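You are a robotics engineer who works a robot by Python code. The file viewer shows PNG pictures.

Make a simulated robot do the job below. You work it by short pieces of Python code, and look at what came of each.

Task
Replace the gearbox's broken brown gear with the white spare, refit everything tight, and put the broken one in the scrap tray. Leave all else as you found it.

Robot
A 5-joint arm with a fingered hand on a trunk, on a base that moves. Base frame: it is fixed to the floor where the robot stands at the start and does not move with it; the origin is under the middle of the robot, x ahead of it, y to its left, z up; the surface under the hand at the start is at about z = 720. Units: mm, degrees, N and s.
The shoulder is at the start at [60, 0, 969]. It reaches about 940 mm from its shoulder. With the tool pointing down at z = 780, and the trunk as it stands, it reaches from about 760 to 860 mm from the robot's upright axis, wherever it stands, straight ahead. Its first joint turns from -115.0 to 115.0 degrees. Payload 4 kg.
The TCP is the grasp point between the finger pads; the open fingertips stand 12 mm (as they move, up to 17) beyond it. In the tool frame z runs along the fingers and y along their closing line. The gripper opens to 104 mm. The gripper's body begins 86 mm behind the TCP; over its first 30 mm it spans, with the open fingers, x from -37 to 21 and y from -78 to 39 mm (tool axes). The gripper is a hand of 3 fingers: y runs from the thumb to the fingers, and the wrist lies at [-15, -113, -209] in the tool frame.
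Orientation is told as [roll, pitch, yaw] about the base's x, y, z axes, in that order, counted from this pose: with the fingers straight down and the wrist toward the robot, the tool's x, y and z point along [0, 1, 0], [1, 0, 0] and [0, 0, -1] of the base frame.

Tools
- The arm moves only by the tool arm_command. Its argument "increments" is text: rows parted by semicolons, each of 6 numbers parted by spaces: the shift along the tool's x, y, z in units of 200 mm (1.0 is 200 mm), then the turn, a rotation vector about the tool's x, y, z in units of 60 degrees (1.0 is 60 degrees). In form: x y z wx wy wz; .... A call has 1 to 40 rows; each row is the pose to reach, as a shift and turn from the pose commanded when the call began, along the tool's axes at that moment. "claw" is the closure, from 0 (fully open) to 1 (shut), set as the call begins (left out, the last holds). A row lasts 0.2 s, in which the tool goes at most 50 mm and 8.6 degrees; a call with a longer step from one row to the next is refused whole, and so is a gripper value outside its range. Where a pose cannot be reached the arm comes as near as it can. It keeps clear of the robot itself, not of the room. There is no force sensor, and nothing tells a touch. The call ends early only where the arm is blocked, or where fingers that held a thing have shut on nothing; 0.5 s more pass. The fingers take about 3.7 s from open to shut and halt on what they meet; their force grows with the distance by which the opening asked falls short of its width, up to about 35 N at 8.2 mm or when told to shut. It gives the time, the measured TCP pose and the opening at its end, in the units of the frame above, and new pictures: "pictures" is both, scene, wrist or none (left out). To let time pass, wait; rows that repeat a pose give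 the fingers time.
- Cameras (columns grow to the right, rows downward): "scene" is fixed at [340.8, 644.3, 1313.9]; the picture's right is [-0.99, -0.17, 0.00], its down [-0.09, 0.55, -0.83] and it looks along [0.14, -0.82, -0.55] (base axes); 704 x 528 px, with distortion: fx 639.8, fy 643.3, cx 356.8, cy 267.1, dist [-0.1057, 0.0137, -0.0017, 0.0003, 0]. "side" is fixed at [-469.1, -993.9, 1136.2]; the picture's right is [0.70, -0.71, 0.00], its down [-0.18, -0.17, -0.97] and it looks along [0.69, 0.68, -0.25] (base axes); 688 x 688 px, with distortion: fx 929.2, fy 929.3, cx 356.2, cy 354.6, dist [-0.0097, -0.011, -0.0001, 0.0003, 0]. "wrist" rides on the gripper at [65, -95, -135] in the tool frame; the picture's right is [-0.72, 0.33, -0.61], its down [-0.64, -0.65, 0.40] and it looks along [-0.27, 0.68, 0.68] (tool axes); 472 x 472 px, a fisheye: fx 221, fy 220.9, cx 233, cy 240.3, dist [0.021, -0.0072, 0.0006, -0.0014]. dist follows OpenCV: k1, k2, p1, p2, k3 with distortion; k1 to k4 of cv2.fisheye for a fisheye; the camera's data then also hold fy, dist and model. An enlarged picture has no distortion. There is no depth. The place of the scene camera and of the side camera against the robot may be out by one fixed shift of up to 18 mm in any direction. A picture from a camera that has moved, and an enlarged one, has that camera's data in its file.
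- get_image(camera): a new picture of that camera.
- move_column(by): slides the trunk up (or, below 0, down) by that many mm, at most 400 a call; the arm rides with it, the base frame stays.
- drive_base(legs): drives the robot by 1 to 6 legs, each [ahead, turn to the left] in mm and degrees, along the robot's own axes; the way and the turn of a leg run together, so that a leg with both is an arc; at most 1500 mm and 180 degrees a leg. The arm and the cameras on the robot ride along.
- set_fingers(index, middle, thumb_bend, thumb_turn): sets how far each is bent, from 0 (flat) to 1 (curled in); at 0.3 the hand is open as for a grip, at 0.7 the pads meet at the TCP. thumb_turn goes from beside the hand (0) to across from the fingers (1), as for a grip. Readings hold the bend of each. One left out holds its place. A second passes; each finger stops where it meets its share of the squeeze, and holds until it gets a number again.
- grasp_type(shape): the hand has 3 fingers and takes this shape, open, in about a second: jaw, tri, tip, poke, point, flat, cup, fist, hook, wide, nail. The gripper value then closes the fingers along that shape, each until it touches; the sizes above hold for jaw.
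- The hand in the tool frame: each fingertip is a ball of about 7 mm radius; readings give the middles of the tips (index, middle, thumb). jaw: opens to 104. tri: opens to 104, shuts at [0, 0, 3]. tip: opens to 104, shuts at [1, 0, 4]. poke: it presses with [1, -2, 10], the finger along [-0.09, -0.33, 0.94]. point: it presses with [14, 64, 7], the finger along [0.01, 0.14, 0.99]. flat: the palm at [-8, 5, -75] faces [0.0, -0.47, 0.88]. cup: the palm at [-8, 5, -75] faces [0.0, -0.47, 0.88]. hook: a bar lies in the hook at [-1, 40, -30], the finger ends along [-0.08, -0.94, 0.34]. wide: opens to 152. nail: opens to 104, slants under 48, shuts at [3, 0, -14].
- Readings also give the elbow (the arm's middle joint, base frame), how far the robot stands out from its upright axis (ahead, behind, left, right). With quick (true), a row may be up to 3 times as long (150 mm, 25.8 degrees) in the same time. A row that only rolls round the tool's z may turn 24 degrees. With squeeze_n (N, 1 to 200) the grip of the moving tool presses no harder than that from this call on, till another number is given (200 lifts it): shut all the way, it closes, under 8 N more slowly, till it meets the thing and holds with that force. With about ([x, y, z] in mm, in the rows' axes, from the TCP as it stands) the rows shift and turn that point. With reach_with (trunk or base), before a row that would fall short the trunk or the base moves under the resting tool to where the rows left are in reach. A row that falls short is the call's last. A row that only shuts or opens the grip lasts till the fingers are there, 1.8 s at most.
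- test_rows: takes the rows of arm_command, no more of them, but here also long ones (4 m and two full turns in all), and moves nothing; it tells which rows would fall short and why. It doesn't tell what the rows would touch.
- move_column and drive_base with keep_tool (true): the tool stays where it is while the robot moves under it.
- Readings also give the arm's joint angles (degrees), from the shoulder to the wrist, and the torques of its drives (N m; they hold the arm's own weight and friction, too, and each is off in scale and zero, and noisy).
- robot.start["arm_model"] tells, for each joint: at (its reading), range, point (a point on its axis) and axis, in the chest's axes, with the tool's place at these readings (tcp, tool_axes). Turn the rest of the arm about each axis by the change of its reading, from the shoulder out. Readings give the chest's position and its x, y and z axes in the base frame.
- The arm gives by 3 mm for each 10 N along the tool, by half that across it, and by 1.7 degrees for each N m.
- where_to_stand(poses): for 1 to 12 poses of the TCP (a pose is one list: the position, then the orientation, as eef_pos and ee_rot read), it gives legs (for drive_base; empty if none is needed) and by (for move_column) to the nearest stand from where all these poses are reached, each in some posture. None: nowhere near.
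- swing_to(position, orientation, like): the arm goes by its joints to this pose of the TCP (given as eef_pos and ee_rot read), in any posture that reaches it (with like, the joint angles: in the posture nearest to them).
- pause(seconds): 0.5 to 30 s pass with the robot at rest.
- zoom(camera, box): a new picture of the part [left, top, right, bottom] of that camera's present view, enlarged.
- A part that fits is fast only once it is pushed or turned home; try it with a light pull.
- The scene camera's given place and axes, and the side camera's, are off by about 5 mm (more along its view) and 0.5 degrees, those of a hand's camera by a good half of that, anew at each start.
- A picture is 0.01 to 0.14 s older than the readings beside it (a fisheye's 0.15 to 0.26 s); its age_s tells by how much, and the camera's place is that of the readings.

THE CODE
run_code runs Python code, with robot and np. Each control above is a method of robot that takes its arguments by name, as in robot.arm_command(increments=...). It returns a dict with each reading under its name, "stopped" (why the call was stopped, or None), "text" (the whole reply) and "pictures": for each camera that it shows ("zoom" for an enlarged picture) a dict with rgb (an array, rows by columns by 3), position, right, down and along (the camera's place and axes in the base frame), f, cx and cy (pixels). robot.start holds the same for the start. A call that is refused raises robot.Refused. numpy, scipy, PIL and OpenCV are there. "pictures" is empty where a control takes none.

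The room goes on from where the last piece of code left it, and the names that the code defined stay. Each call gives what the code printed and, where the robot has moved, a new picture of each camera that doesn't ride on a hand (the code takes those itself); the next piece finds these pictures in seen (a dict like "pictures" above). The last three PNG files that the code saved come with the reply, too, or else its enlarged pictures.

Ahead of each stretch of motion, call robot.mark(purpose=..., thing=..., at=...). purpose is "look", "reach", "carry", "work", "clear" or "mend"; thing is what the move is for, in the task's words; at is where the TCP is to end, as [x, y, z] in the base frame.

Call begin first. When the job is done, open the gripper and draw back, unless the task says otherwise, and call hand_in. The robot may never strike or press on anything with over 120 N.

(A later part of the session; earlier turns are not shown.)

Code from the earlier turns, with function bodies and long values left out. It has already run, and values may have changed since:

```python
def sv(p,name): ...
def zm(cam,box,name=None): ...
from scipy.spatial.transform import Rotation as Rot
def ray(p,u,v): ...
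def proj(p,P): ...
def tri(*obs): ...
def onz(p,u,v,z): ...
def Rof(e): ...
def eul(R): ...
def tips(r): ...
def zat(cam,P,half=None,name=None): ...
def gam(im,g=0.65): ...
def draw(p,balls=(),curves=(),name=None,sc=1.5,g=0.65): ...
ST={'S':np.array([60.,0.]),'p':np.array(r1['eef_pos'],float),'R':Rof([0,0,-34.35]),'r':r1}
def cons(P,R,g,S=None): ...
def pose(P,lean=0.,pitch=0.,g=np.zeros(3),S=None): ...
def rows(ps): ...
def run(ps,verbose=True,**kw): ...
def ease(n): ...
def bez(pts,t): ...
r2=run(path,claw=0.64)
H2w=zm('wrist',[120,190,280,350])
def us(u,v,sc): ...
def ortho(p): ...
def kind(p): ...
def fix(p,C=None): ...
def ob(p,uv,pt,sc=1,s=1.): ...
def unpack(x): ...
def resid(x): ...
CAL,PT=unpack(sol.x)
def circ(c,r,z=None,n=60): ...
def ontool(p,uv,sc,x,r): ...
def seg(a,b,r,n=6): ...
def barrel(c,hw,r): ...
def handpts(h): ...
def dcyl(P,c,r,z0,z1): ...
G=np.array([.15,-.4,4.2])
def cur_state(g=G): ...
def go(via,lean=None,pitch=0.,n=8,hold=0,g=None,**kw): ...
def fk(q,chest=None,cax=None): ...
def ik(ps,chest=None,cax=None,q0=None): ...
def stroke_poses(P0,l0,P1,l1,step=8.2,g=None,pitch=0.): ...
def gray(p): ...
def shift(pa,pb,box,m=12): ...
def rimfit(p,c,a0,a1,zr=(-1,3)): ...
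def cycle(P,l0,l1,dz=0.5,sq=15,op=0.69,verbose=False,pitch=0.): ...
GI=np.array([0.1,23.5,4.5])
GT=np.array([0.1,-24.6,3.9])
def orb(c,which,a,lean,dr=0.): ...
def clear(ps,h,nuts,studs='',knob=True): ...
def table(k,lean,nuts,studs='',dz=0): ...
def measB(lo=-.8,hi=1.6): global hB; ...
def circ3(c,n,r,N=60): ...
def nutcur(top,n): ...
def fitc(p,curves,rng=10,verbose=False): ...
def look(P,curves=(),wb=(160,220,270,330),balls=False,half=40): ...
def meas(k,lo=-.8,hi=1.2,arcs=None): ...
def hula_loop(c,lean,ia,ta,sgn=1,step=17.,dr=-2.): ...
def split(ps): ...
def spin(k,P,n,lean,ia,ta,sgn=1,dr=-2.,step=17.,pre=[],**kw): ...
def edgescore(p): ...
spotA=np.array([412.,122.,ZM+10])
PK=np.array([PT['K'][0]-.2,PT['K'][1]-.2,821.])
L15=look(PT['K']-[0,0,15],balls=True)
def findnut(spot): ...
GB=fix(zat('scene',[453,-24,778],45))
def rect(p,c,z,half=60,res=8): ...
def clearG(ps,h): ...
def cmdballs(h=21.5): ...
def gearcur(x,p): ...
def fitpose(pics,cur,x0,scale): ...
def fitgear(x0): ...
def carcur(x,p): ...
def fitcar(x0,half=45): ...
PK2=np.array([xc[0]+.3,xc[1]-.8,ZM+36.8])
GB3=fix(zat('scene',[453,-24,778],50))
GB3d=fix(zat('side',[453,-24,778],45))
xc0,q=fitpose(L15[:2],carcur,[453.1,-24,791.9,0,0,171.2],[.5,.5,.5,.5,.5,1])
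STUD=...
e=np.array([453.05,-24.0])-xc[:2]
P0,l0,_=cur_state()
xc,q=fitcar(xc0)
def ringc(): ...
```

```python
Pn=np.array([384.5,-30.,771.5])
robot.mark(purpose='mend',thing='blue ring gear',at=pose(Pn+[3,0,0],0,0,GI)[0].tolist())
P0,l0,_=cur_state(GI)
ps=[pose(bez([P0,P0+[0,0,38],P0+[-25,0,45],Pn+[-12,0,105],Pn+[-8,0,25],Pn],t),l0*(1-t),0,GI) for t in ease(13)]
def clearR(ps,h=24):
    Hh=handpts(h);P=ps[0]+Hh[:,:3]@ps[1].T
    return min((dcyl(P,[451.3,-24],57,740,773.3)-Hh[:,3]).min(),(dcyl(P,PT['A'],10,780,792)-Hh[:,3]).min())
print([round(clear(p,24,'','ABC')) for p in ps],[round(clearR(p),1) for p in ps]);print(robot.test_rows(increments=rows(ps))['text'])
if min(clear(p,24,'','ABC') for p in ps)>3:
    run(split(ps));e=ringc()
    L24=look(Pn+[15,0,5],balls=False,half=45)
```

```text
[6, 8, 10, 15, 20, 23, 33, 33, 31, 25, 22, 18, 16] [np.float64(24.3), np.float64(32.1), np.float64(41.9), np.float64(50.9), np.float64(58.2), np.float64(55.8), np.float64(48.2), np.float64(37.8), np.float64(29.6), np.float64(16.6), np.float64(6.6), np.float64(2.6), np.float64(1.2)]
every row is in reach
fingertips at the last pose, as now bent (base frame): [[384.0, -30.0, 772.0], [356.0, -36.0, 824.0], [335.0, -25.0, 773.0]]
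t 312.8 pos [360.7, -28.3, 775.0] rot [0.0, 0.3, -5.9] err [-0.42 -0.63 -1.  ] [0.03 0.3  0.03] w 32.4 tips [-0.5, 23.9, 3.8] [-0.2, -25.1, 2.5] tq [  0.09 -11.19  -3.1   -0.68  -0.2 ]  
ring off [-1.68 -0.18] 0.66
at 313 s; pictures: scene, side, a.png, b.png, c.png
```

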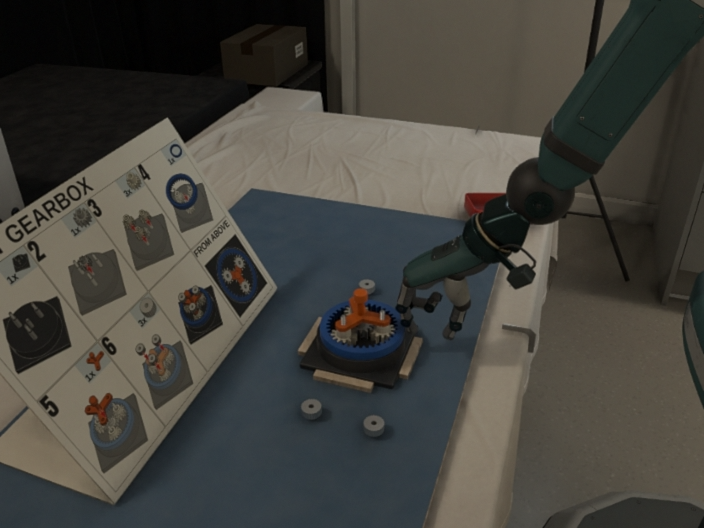

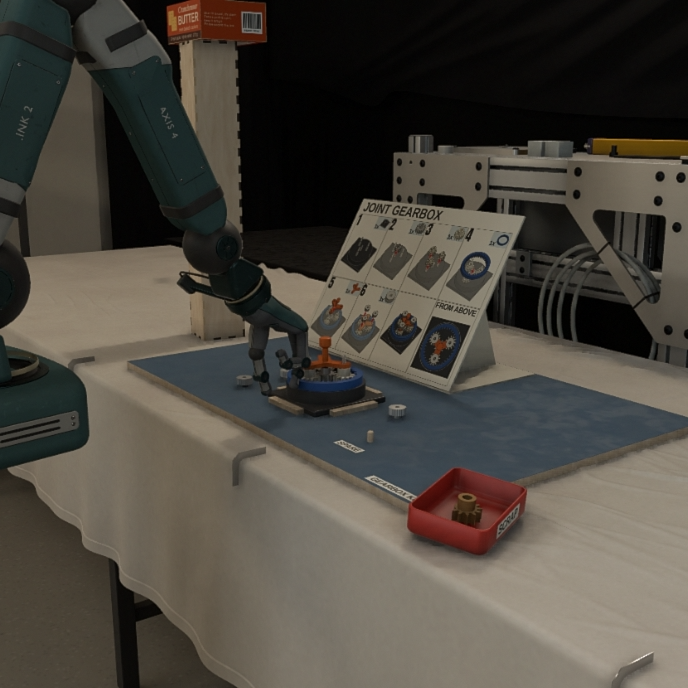

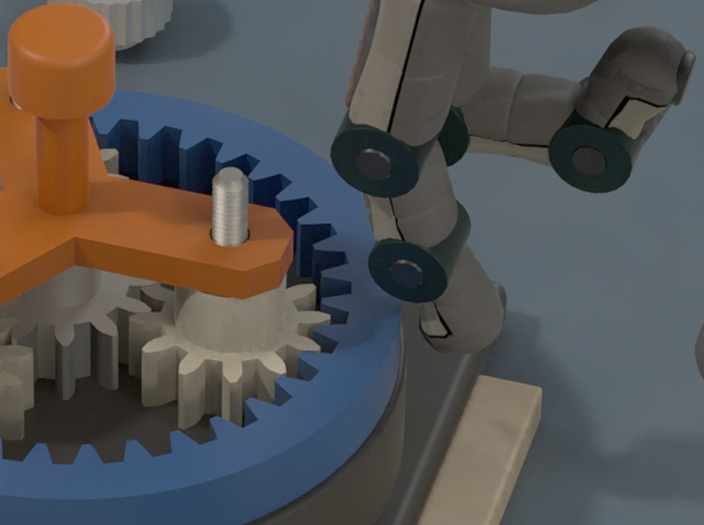

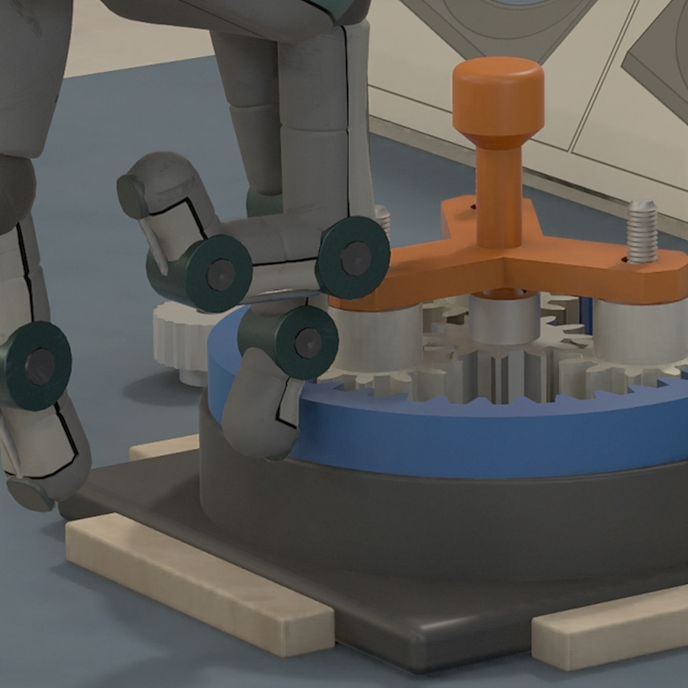

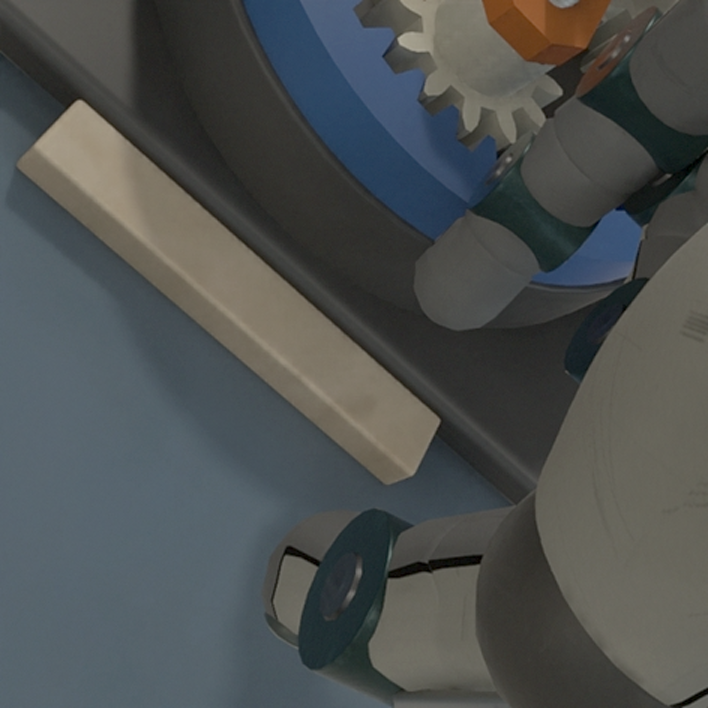

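```python
dx=3.2
for i in range(4):
    Pn=Pn+[dx,0,0];run([pose(Pn-[dx/2,0,0],0,0,GI),pose(Pn,0,0,GI)]);e=ringc()
    if e[0]>-.5: break
    dx=1.6 if e[0]<-1.55 else -e[0]
L24=look(Pn+[25,0,5],balls=False,half=50)
```

```text
t 313.6 pos [363.9, -26.7, 776.4] rot [0.0, 0.2, -5.9] err [-0.41  0.99  0.4 ] [ 0.02  0.2  -0.01] w 31.8 tips [-0.4, 22.9, 3.5] [-0.2, -25.1, 2.5] tq [  0.34 -10.52  -2.83  -0.71  -0.18]  
ring off [-1.36 -0.13] 0.66
t 314.1 pos [365.0, -27.1, 776.4] rot [0.1, 0.2, -5.8] err [-0.67  0.59  0.4 ] [0.12 0.19 0.07] w 31.6 tips [-0.4, 22.9, 3.5] [-0.2, -25.1, 2.5] tq [ -0.02 -10.31  -3.13  -0.6   -0.14]  
ring off [-0.85 -0.05] 0.66
t 315.0 pos [366.5, -27.2, 776.5] rot [0.1, 0.2, -5.8] err [-0.01  0.5   0.5 ] [0.12 0.19 0.06] w 31.9 tips [0.9, 23.0, 4.3] [-0.2, -25.1, 2.5] tq [  0.02 -10.34  -3.12  -0.6   -0.19]  
ring off [0.87 0.49] 0.66
at 315 s; pictures: scene, side, a.png, b.png, c.png
```

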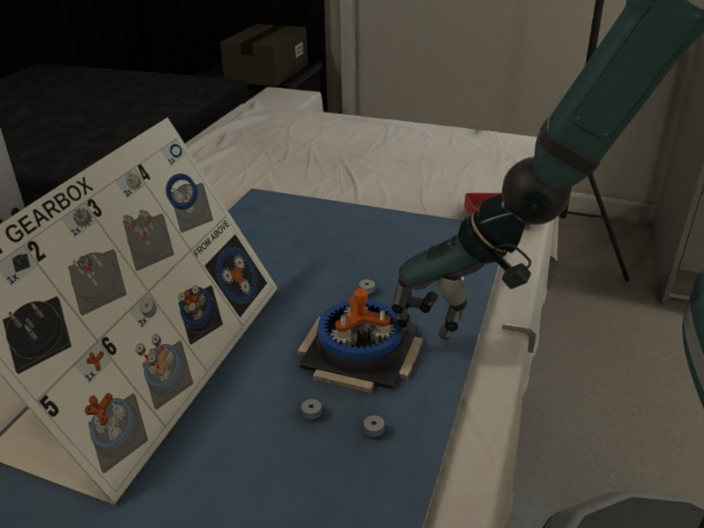

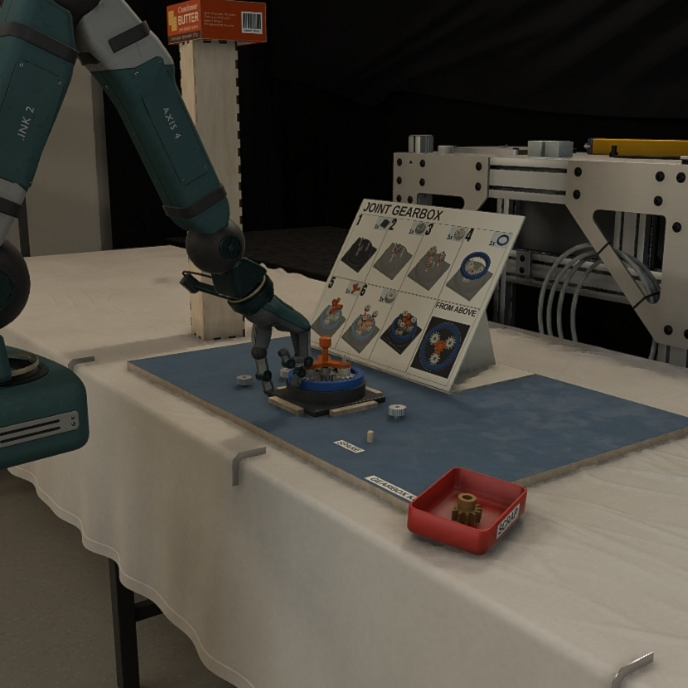

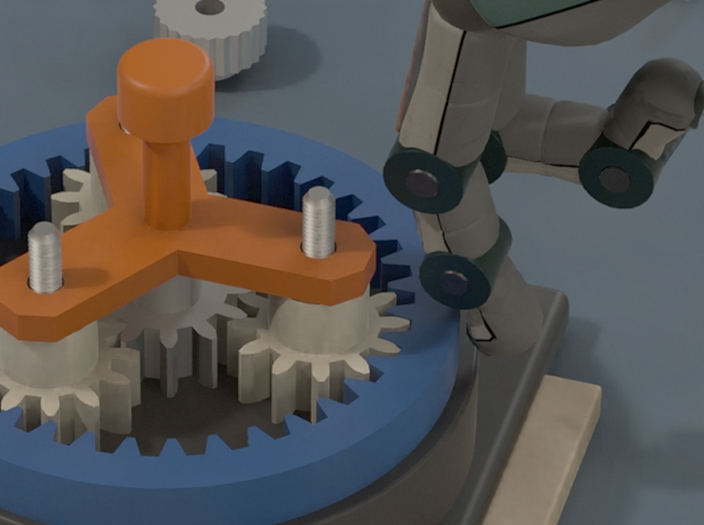

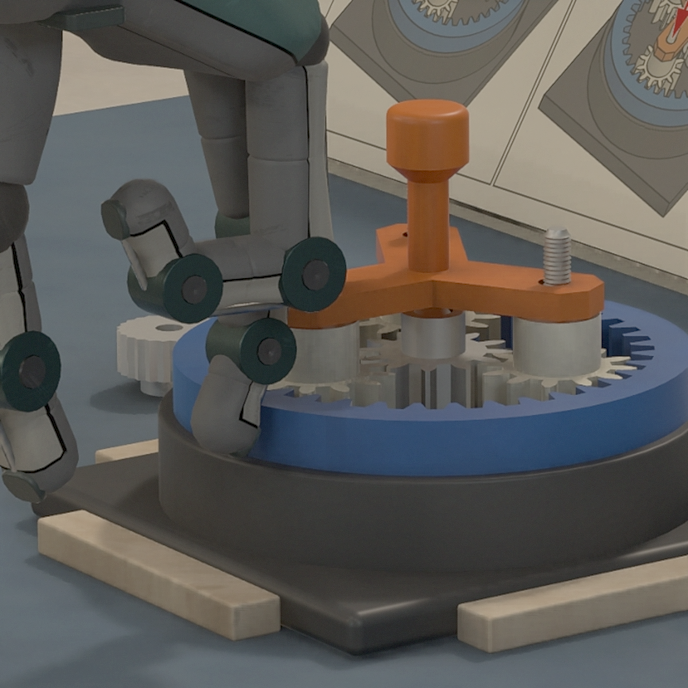

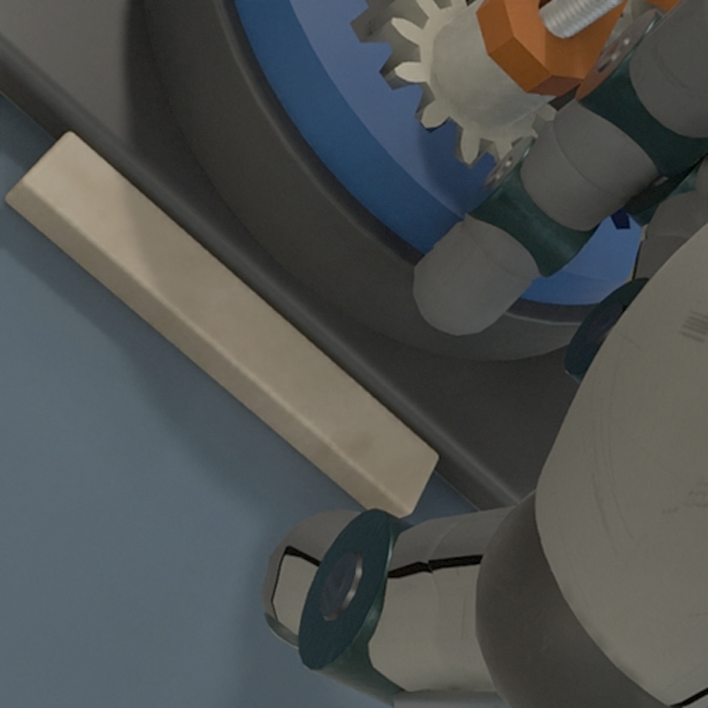

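```python
nA=findnut(spotA);Pp=nA+[0,-.6,-4.7]
robot.mark(purpose='reach',thing='gearbox nut (near)',at=pose(Pp,-33,0,G)[0].tolist())
P0,l0,_=cur_state()
ps=[pose(bez([P0,P0+[-25,10,15],P0+[-10,100,35],Pp+[-5,0,55],Pp],t),l0+(-33-l0)*np.clip(t/.85,0,1),0,G) for t in ease(13)]
print([round(clearR(p),1) for p in ps])
run(split(ps))
def cmdballs(h=24): return [(ST['p']+ST['R']@(GI-[0,24-h,0]),7.2),(ST['p']+ST['R']@(GT+[0,24-h,0]),8)]
L25=look(Pp,balls=True)
# nut in the tool frame from the wrist picture
R2=Rof(r2['ee_rot']);F2=fix(H2w);WC=dict(pos=R2.T@(F2['position']-r2['eef_pos']),M=R2.T@ortho(F2))
def intool(wz):
    q=dict(wz);q['position']=WC['pos'];q['right'],q['down'],q['along']=WC['M'].T;return q
def nutfit_cur(x,p):
    top=np.array(x[:3]);n=Rot.from_rotvec([x[3],x[4],0],degrees=True).as_matrix()[:,2]
    v=p['position']-top;v=v-n*(v@n);v/=np.linalg.norm(v);w=np.cross(n,v);t=np.radians(np.linspace(-85,85,24))
    half=lambda r,d:top-d*n+r*(np.cos(t)[:,None]*v+np.sin(t)[:,None]*w)
    cs=[circ3(top,n,3.2,36),circ3(top,n,12.15,60),half(12.15,10)]+[top+s*12.35*w-np.linspace(1,9,8)[:,None]*n for s in (-1,1)]
    e=(p['position']-top);e=e@n/np.linalg.norm(e)
    if e<.45: cs.append(half(6.9,15)[::2])
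    return cs
def wristworld(wz):
    q=dict(wz);q['position']=ST['p']+ST['R']@WC['pos'];q['right'],q['down'],q['along']=(ST['R']@WC['M']).T;return q
ww=wristworld(L25[2]);x,q=fitpose([ww],lambda x,p:nutfit_cur(np.r_[x,0,0],p),cur_state()[0]+[0,0,5],[1,1,1]);print(x-cur_state()[0],q)
draw(ww,[],nutfit_cur(np.r_[cur_state()[0]+[0,0,5],0,0],ww),'c.png',1.5);
```

```text
[412.45 121.84 746.03] 1.1207345710994825
[np.float64(-2.1), np.float64(2.5), np.float64(8.4), np.float64(16.4), np.float64(28.7), np.float64(44.4), np.float64(61.7), np.float64(65.0), np.float64(67.7), np.float64(70.2), np.float64(71.7), np.float64(71.9), np.float64(71.9)]
t 318.6 pos [408.9, 122.7, 747.1] rot [-32.8, -0.1, 52.5] err [-2.08 -0.17  2.16] [ 0.2   0.1  -0.08] w 32.7 tips [0.3, 23.7, 4.4] [-0.2, -25.1, 2.5] tq [  0.44 -12.6   -1.88  -0.79  -0.14]  
[1.36 0.95 2.6 ] 1.4731225635349627
at 319 s; pictures: scene, side, a.png, b.png, c.png
```

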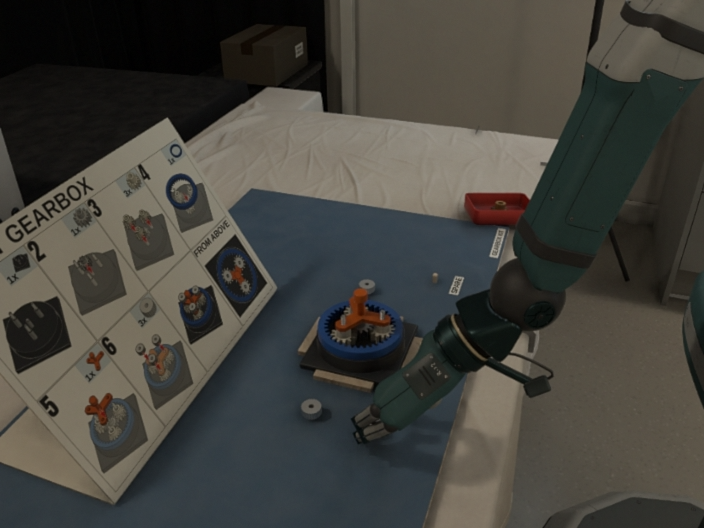

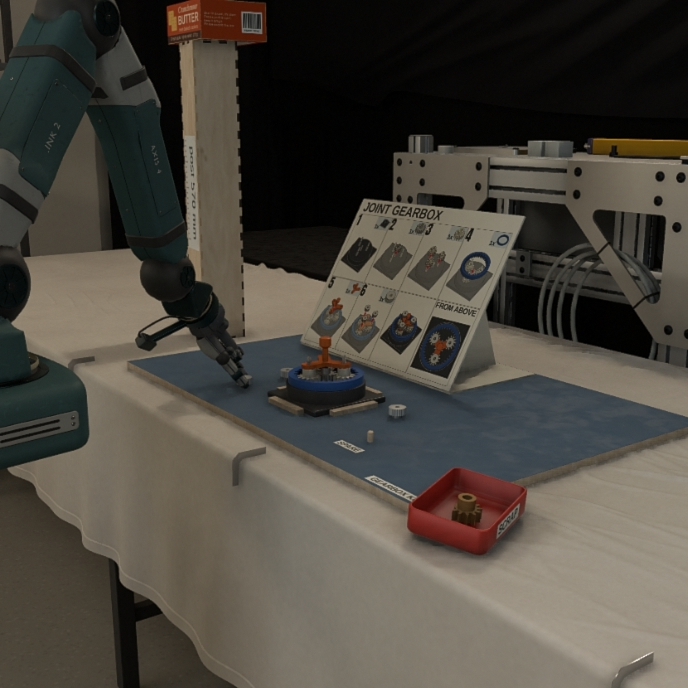

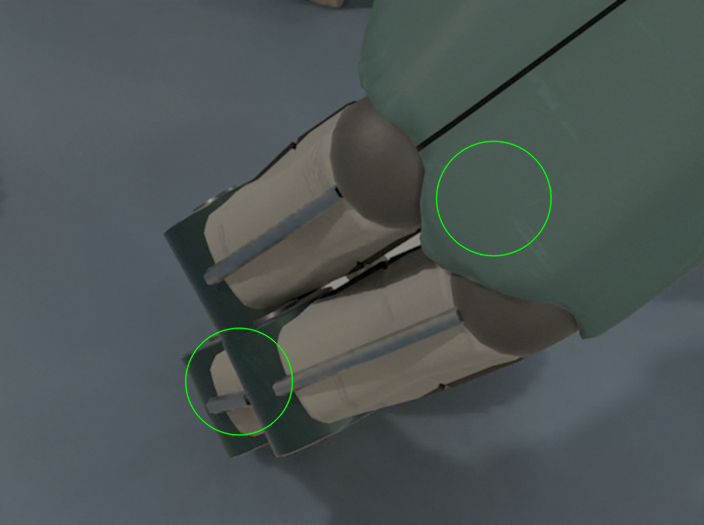

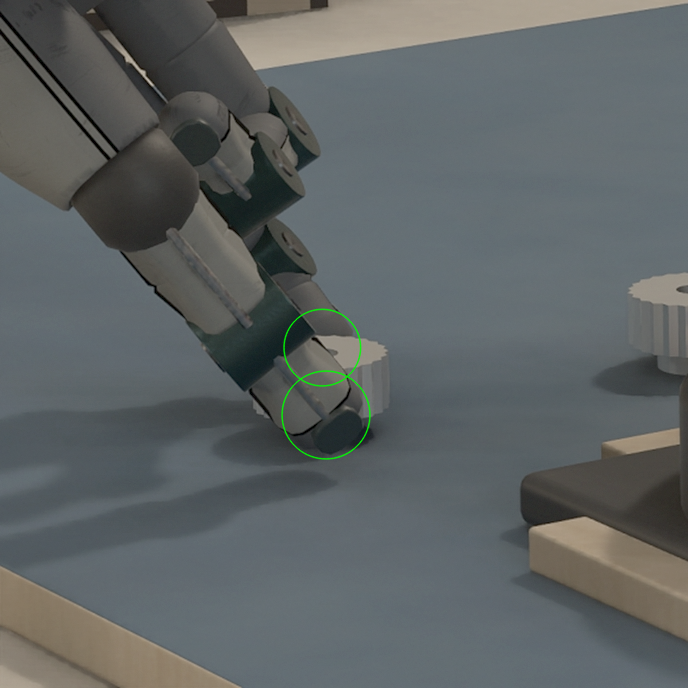

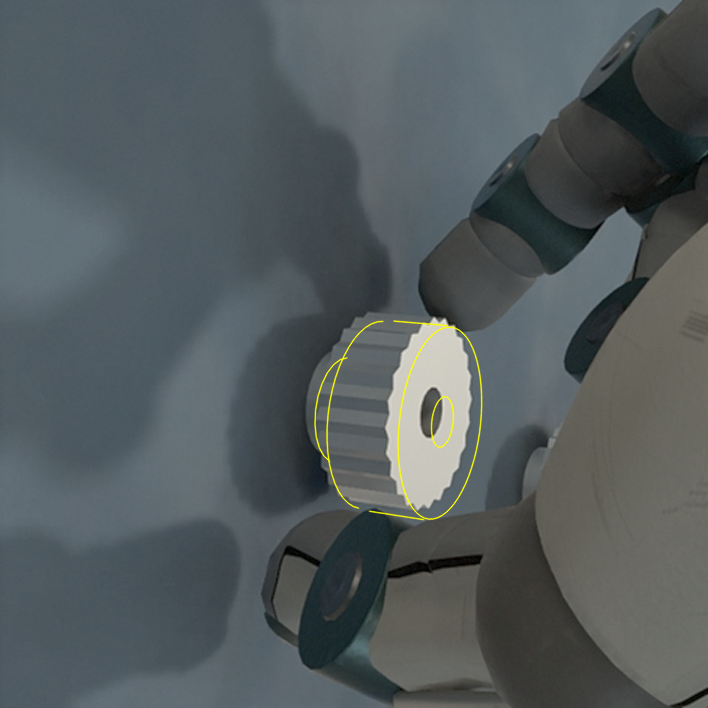

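```python
for k in 'ABC': PT[k][:2]=STUD[k][:2]
PT['K'][:2]=[453.1,-23.5]
run([pose(Pp+[1.1,.3,-1.3],-33,0,G)]*2,claw=1,squeeze_n=12)
def fitnut(x0,half=36,use=(0,1)):
    L=look(np.array(x0[:3])-[0,0,10],half=half);pics=[L[i] for i in use]
    x,q=fitpose(pics,nutfit_cur,x0,[.7,.7,.7,1.5,1.5]);n=Rot.from_rotvec([x[3],x[4],0],degrees=True).as_matrix()[:,2]
    print('nut',x,'q %.2f'%q,'bottom',x[:3]-15*n)
    for p,nm in zip(L[:2],'ab'): draw(p,[],nutfit_cur(x,p),nm+'.png',1.2)
    global LL;LL=L
    return x,x[:3]-15*n
if 15<ST['r']['grip_width']<24:
    P1=PT['A']+[0,-.3,-5+15.5]
    robot.mark(purpose='carry',thing='gearbox nut (near)',at=pose(PT['A']-[0,0,2],-33,0,G)[0].tolist())
    P0,l0,_=cur_state()
    ps=[pose(bez([P0,P0+[0,0,60],P0+[-5,-30,105],P1+[-6,20,22],P1],t),-33,0,G) for t in ease(13)]
    print([round(clear(p,17.5,'','BC')) for p in ps]);print(np.array([p[0] for p in ps]).round().T)
    run(split(ps))
    xn,bot=fitnut(np.r_[P1+[0,0,5],0,0])
```

```text
t 319.5 pos [410.7, 123.4, 745.8] rot [-32.8, -0.1, 52.5] err [-1.38  0.23  2.16] [ 0.2   0.1  -0.08] w 19.9 tips [0.2, 17.9, 5.4] [0.6, -18.8, 2.9] tq [  0.5  -13.47  -1.99  -0.75  -0.19]  
[120, 119, 115, 110, 101, 89, 71, 53, 38, 21, 11, 6, 5]
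[[412. 412. 412. 411. 411. 412. 413. 414. 417. 419. 421. 422. 423.]
 [123. 122. 120. 113. 101.  84.  62.  38.  16.  -0. -11. -16. -18.]
 [748. 759. 774. 792. 809. 823. 832. 835. 834. 831. 826. 822. 821.]]
t 322.6 pos [421.3, -19.7, 820.2] rot [-33.0, 0.2, 35.5] err [-1.2  -2.   -0.79] [-0.12  0.16 -0.1 ] w 19.5 tips [-0.3, 15.9, 3.9] [-1.0, -17.9, 3.6] tq [ -0.09 -11.53  -3.2   -0.81  -0.17]  
nut [422.45 -20.49 822.41   0.23   0.98] q 1.24 bottom [422.19 -20.43 807.41]
at 323 s; pictures: scene, side, c.png, a.png, b.png
```

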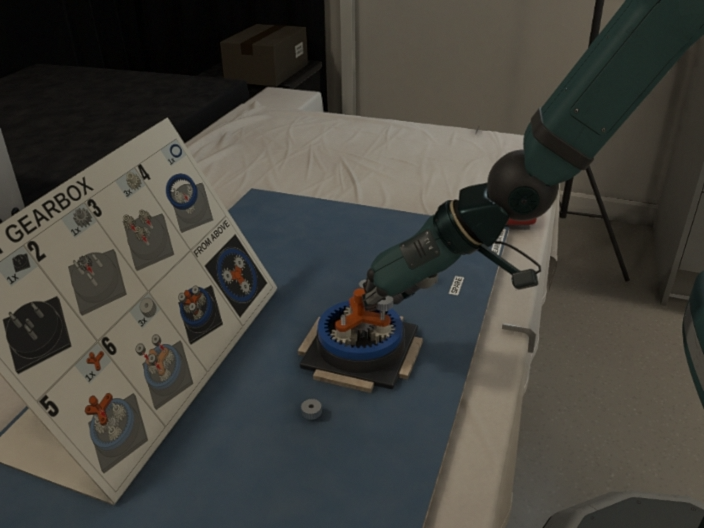

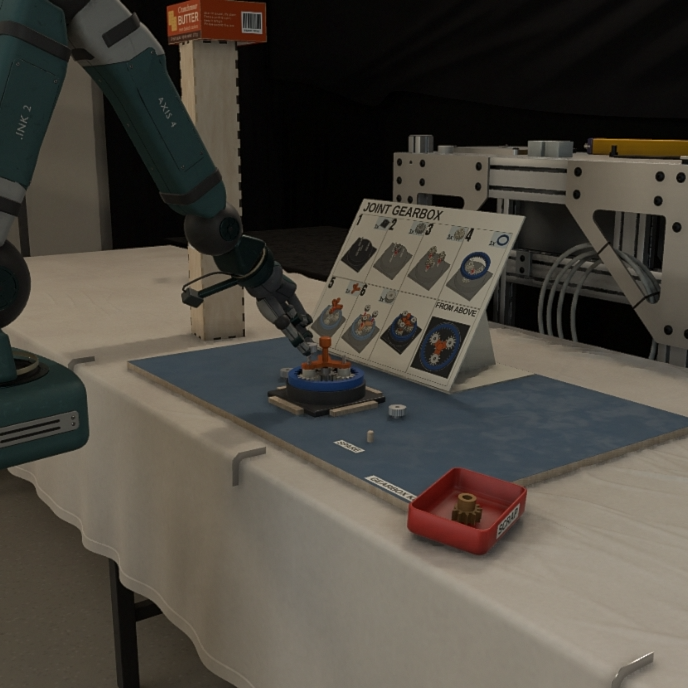

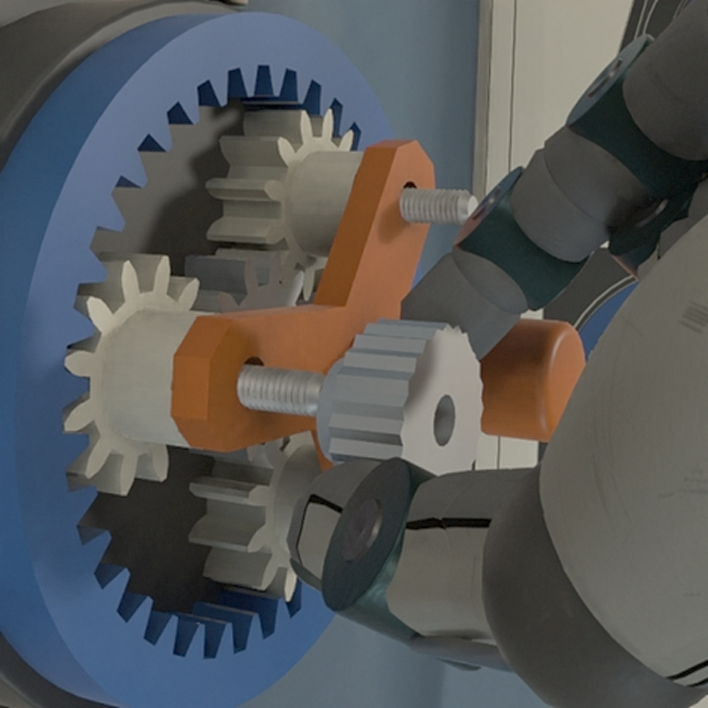

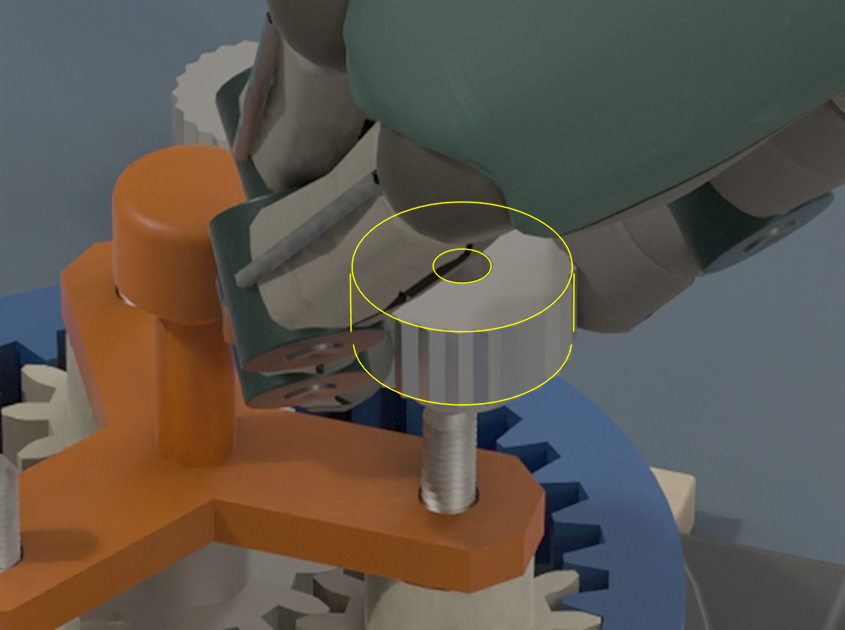

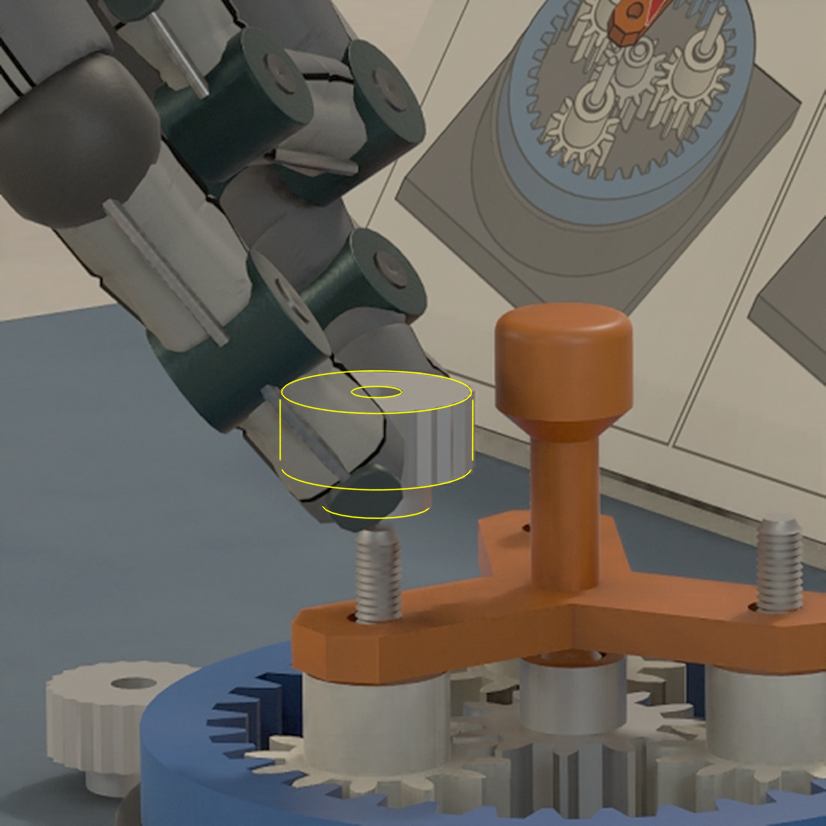

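```python
def lower(k,xn,bot,zs,gain=1.):
    e=(PT[k][:2]-bot[:2])*gain;P0,l0,_=cur_state()
    run([pose(P0+[e[0],e[1],-z],l0,0,G) for z in zs])
    return fitnut(xn+[e[0],e[1],-zs[-1],0,0])
xn,bot=lower('A',xn,bot,(1,2.6))
if np.linalg.norm(PT['A'][:2]-bot[:2])<1.2:
    xn,bot=lower('A',xn,bot,(.3,1.8,3.3,4.6))
```

```text
t 323.2 pos [424.5, -15.5, 818.5] rot [-32.8, 0.0, 35.8] err [0.75 1.16 0.11] [0.16 0.12 0.07] w 19.5 tips [-0.3, 15.9, 3.9] [-1.0, -17.9, 3.6] tq [  0.11 -11.08  -3.63  -0.7   -0.16]  
nut [424.5  -18.24 819.72  -0.18   0.63] q 1.28 bottom [424.33 -18.28 804.72]
at 323 s; pictures: scene, side, c.png, a.png, b.png
```

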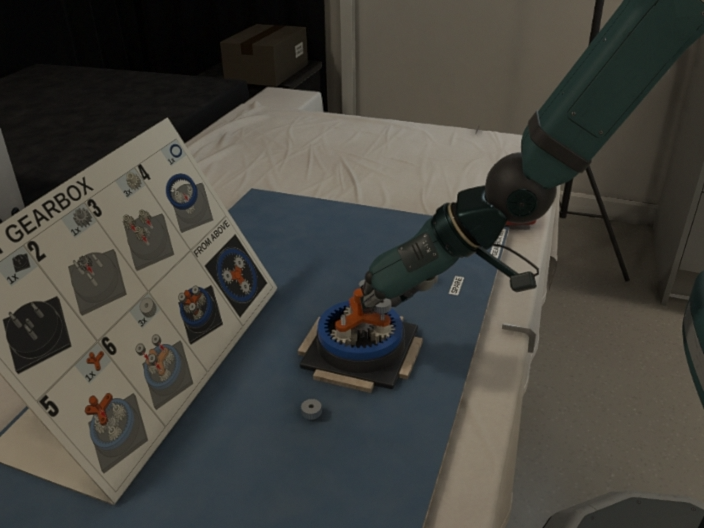

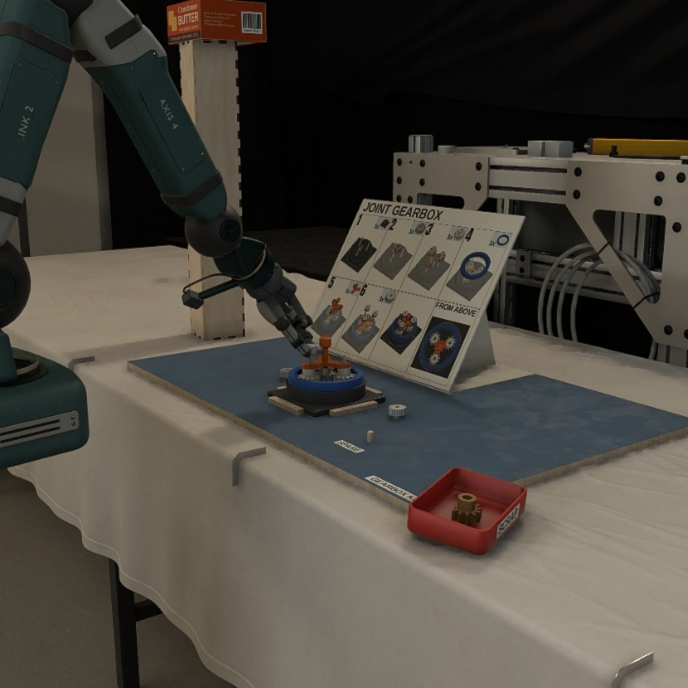

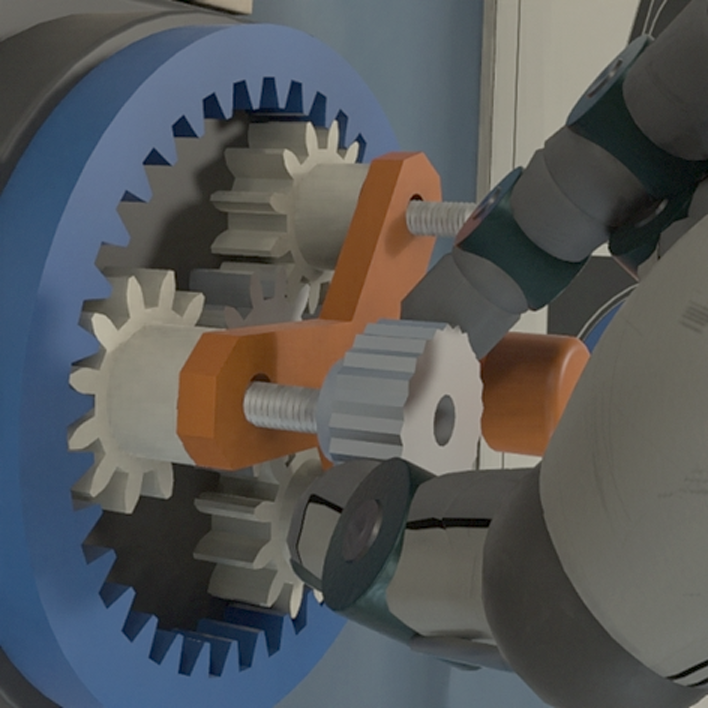

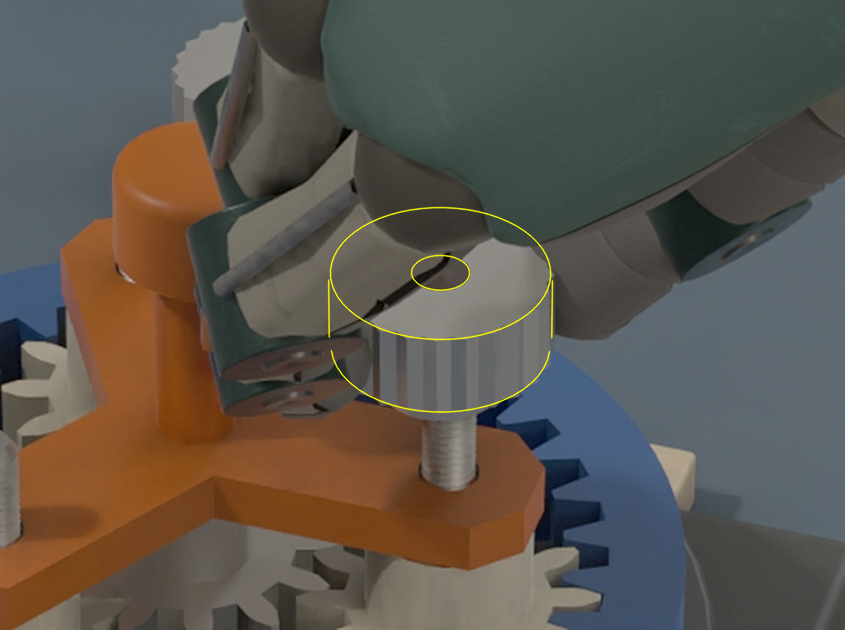

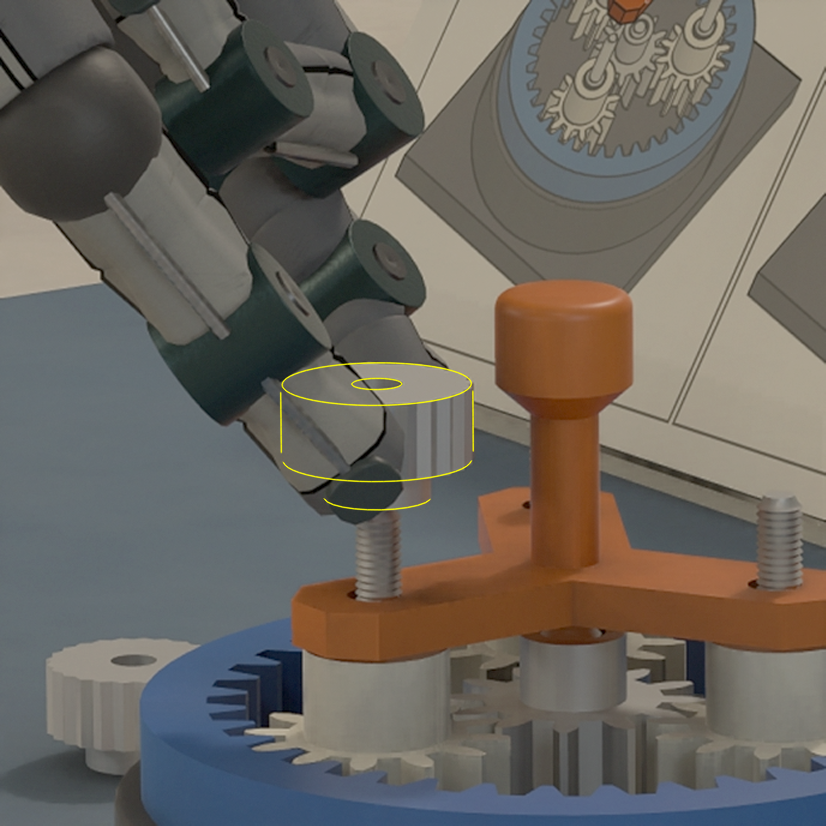

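```python
xn,bot=lower('A',xn,bot,(.2,1.6,3,4.4),gain=.7)
```

```text
t 324.5 pos [421.9, -16.6, 814.4] rot [-33.0, 0.1, 35.7] err [-1.23  0.83  0.41] [-0.06  0.08  0.07] w 19.5 tips [-0.3, 15.9, 3.9] [0.2, -17.2, 3.3] tq [  0.64 -10.71  -3.52  -0.54  -0.21]  
nut [422.41 -18.15 816.17  -3.13  -0.93] q 1.26 bottom [422.66 -18.97 801.2 ]
at 324 s; pictures: scene, side, c.png, a.png, b.png
```

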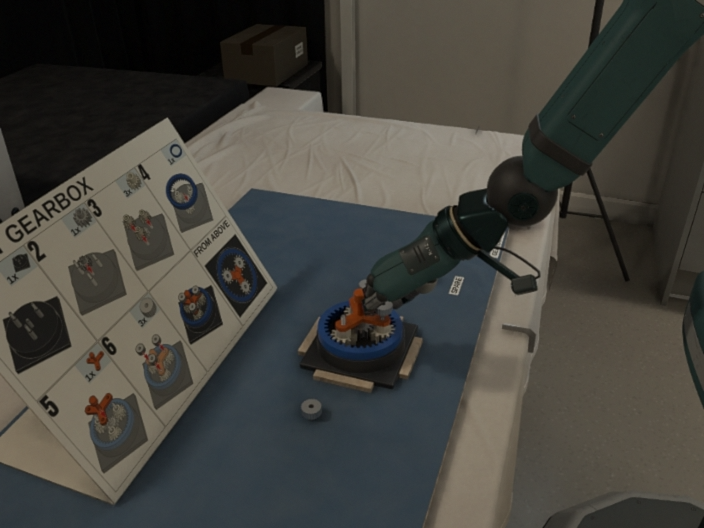

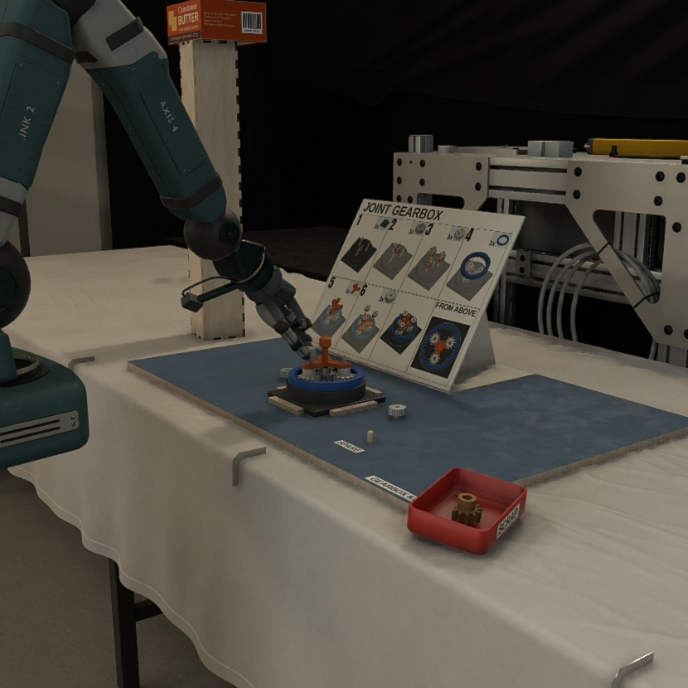

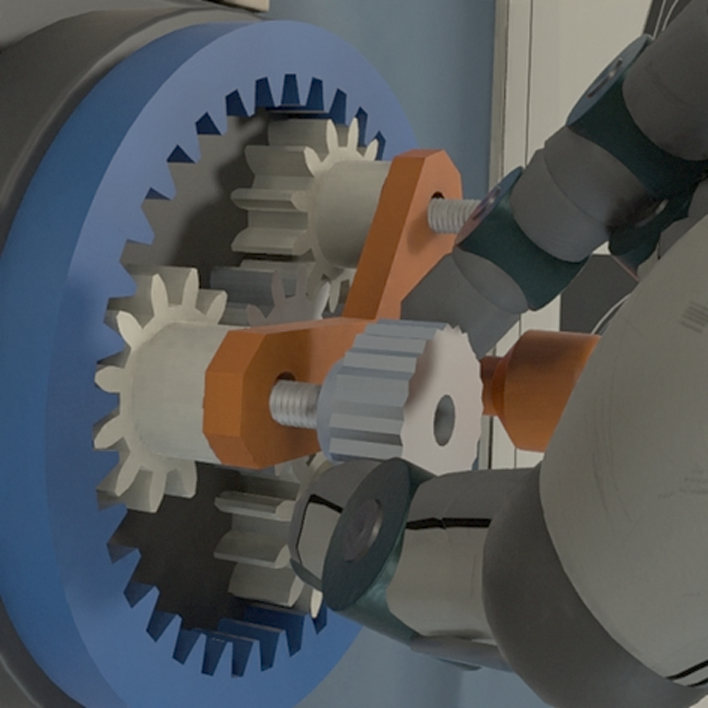

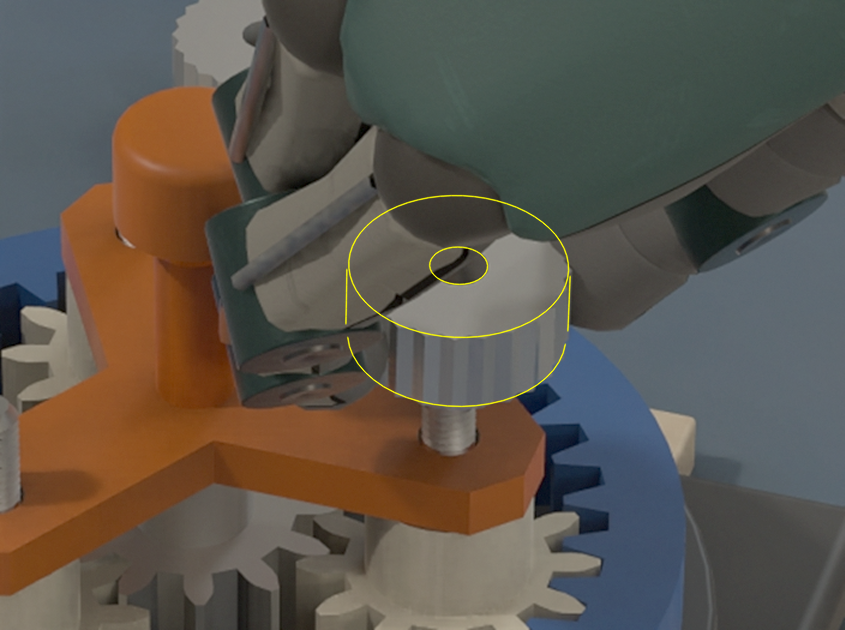

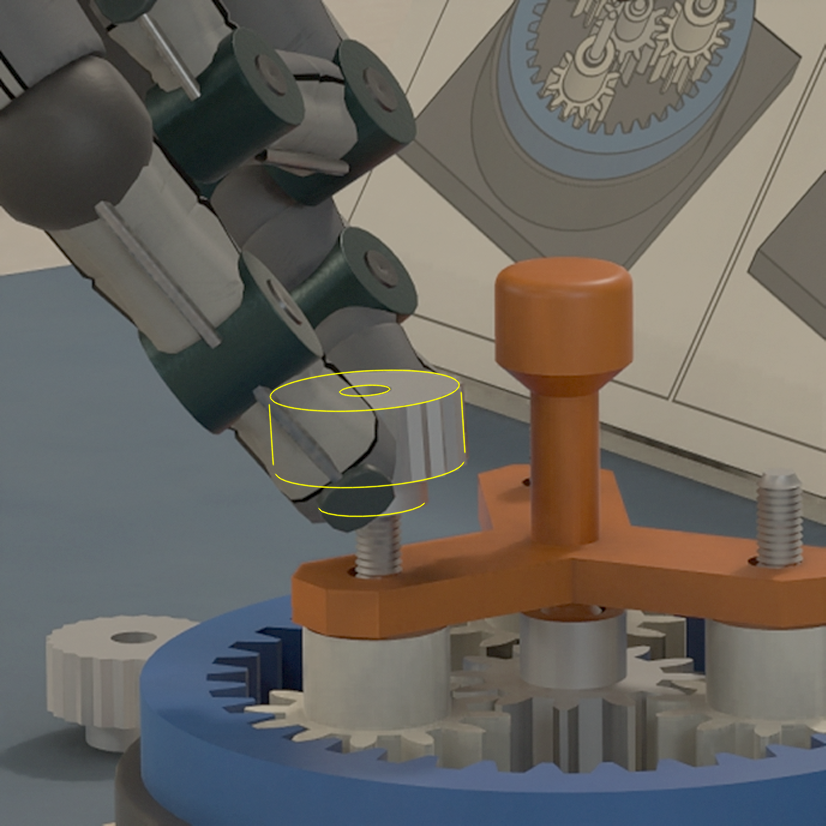

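```python
P0,l0,_=cur_state()
run([pose(P0+[.7,-.8,-z],l0,0,G) for z in (1.5,3.5,5.5,7)])
xn,bot=fitnut(np.r_[PT['A'][:2],810,0,0])
```

```text
t 325.7 pos [423.6, -18.6, 808.2] rot [-33.0, 0.1, 35.6] err [-0.23 -0.37  1.21] [-0.06  0.08  0.06] w 19.5 tips [-0.3, 15.9, 3.9] [0.2, -17.2, 3.3] tq [  1.63 -10.75  -2.8   -0.63  -0.27]  
nut [423.39 -19.31 809.91  -0.08  -0.14] q 1.27 bottom [423.42 -19.33 794.91]
at 326 s; pictures: scene, side, c.png, a.png, b.png
```

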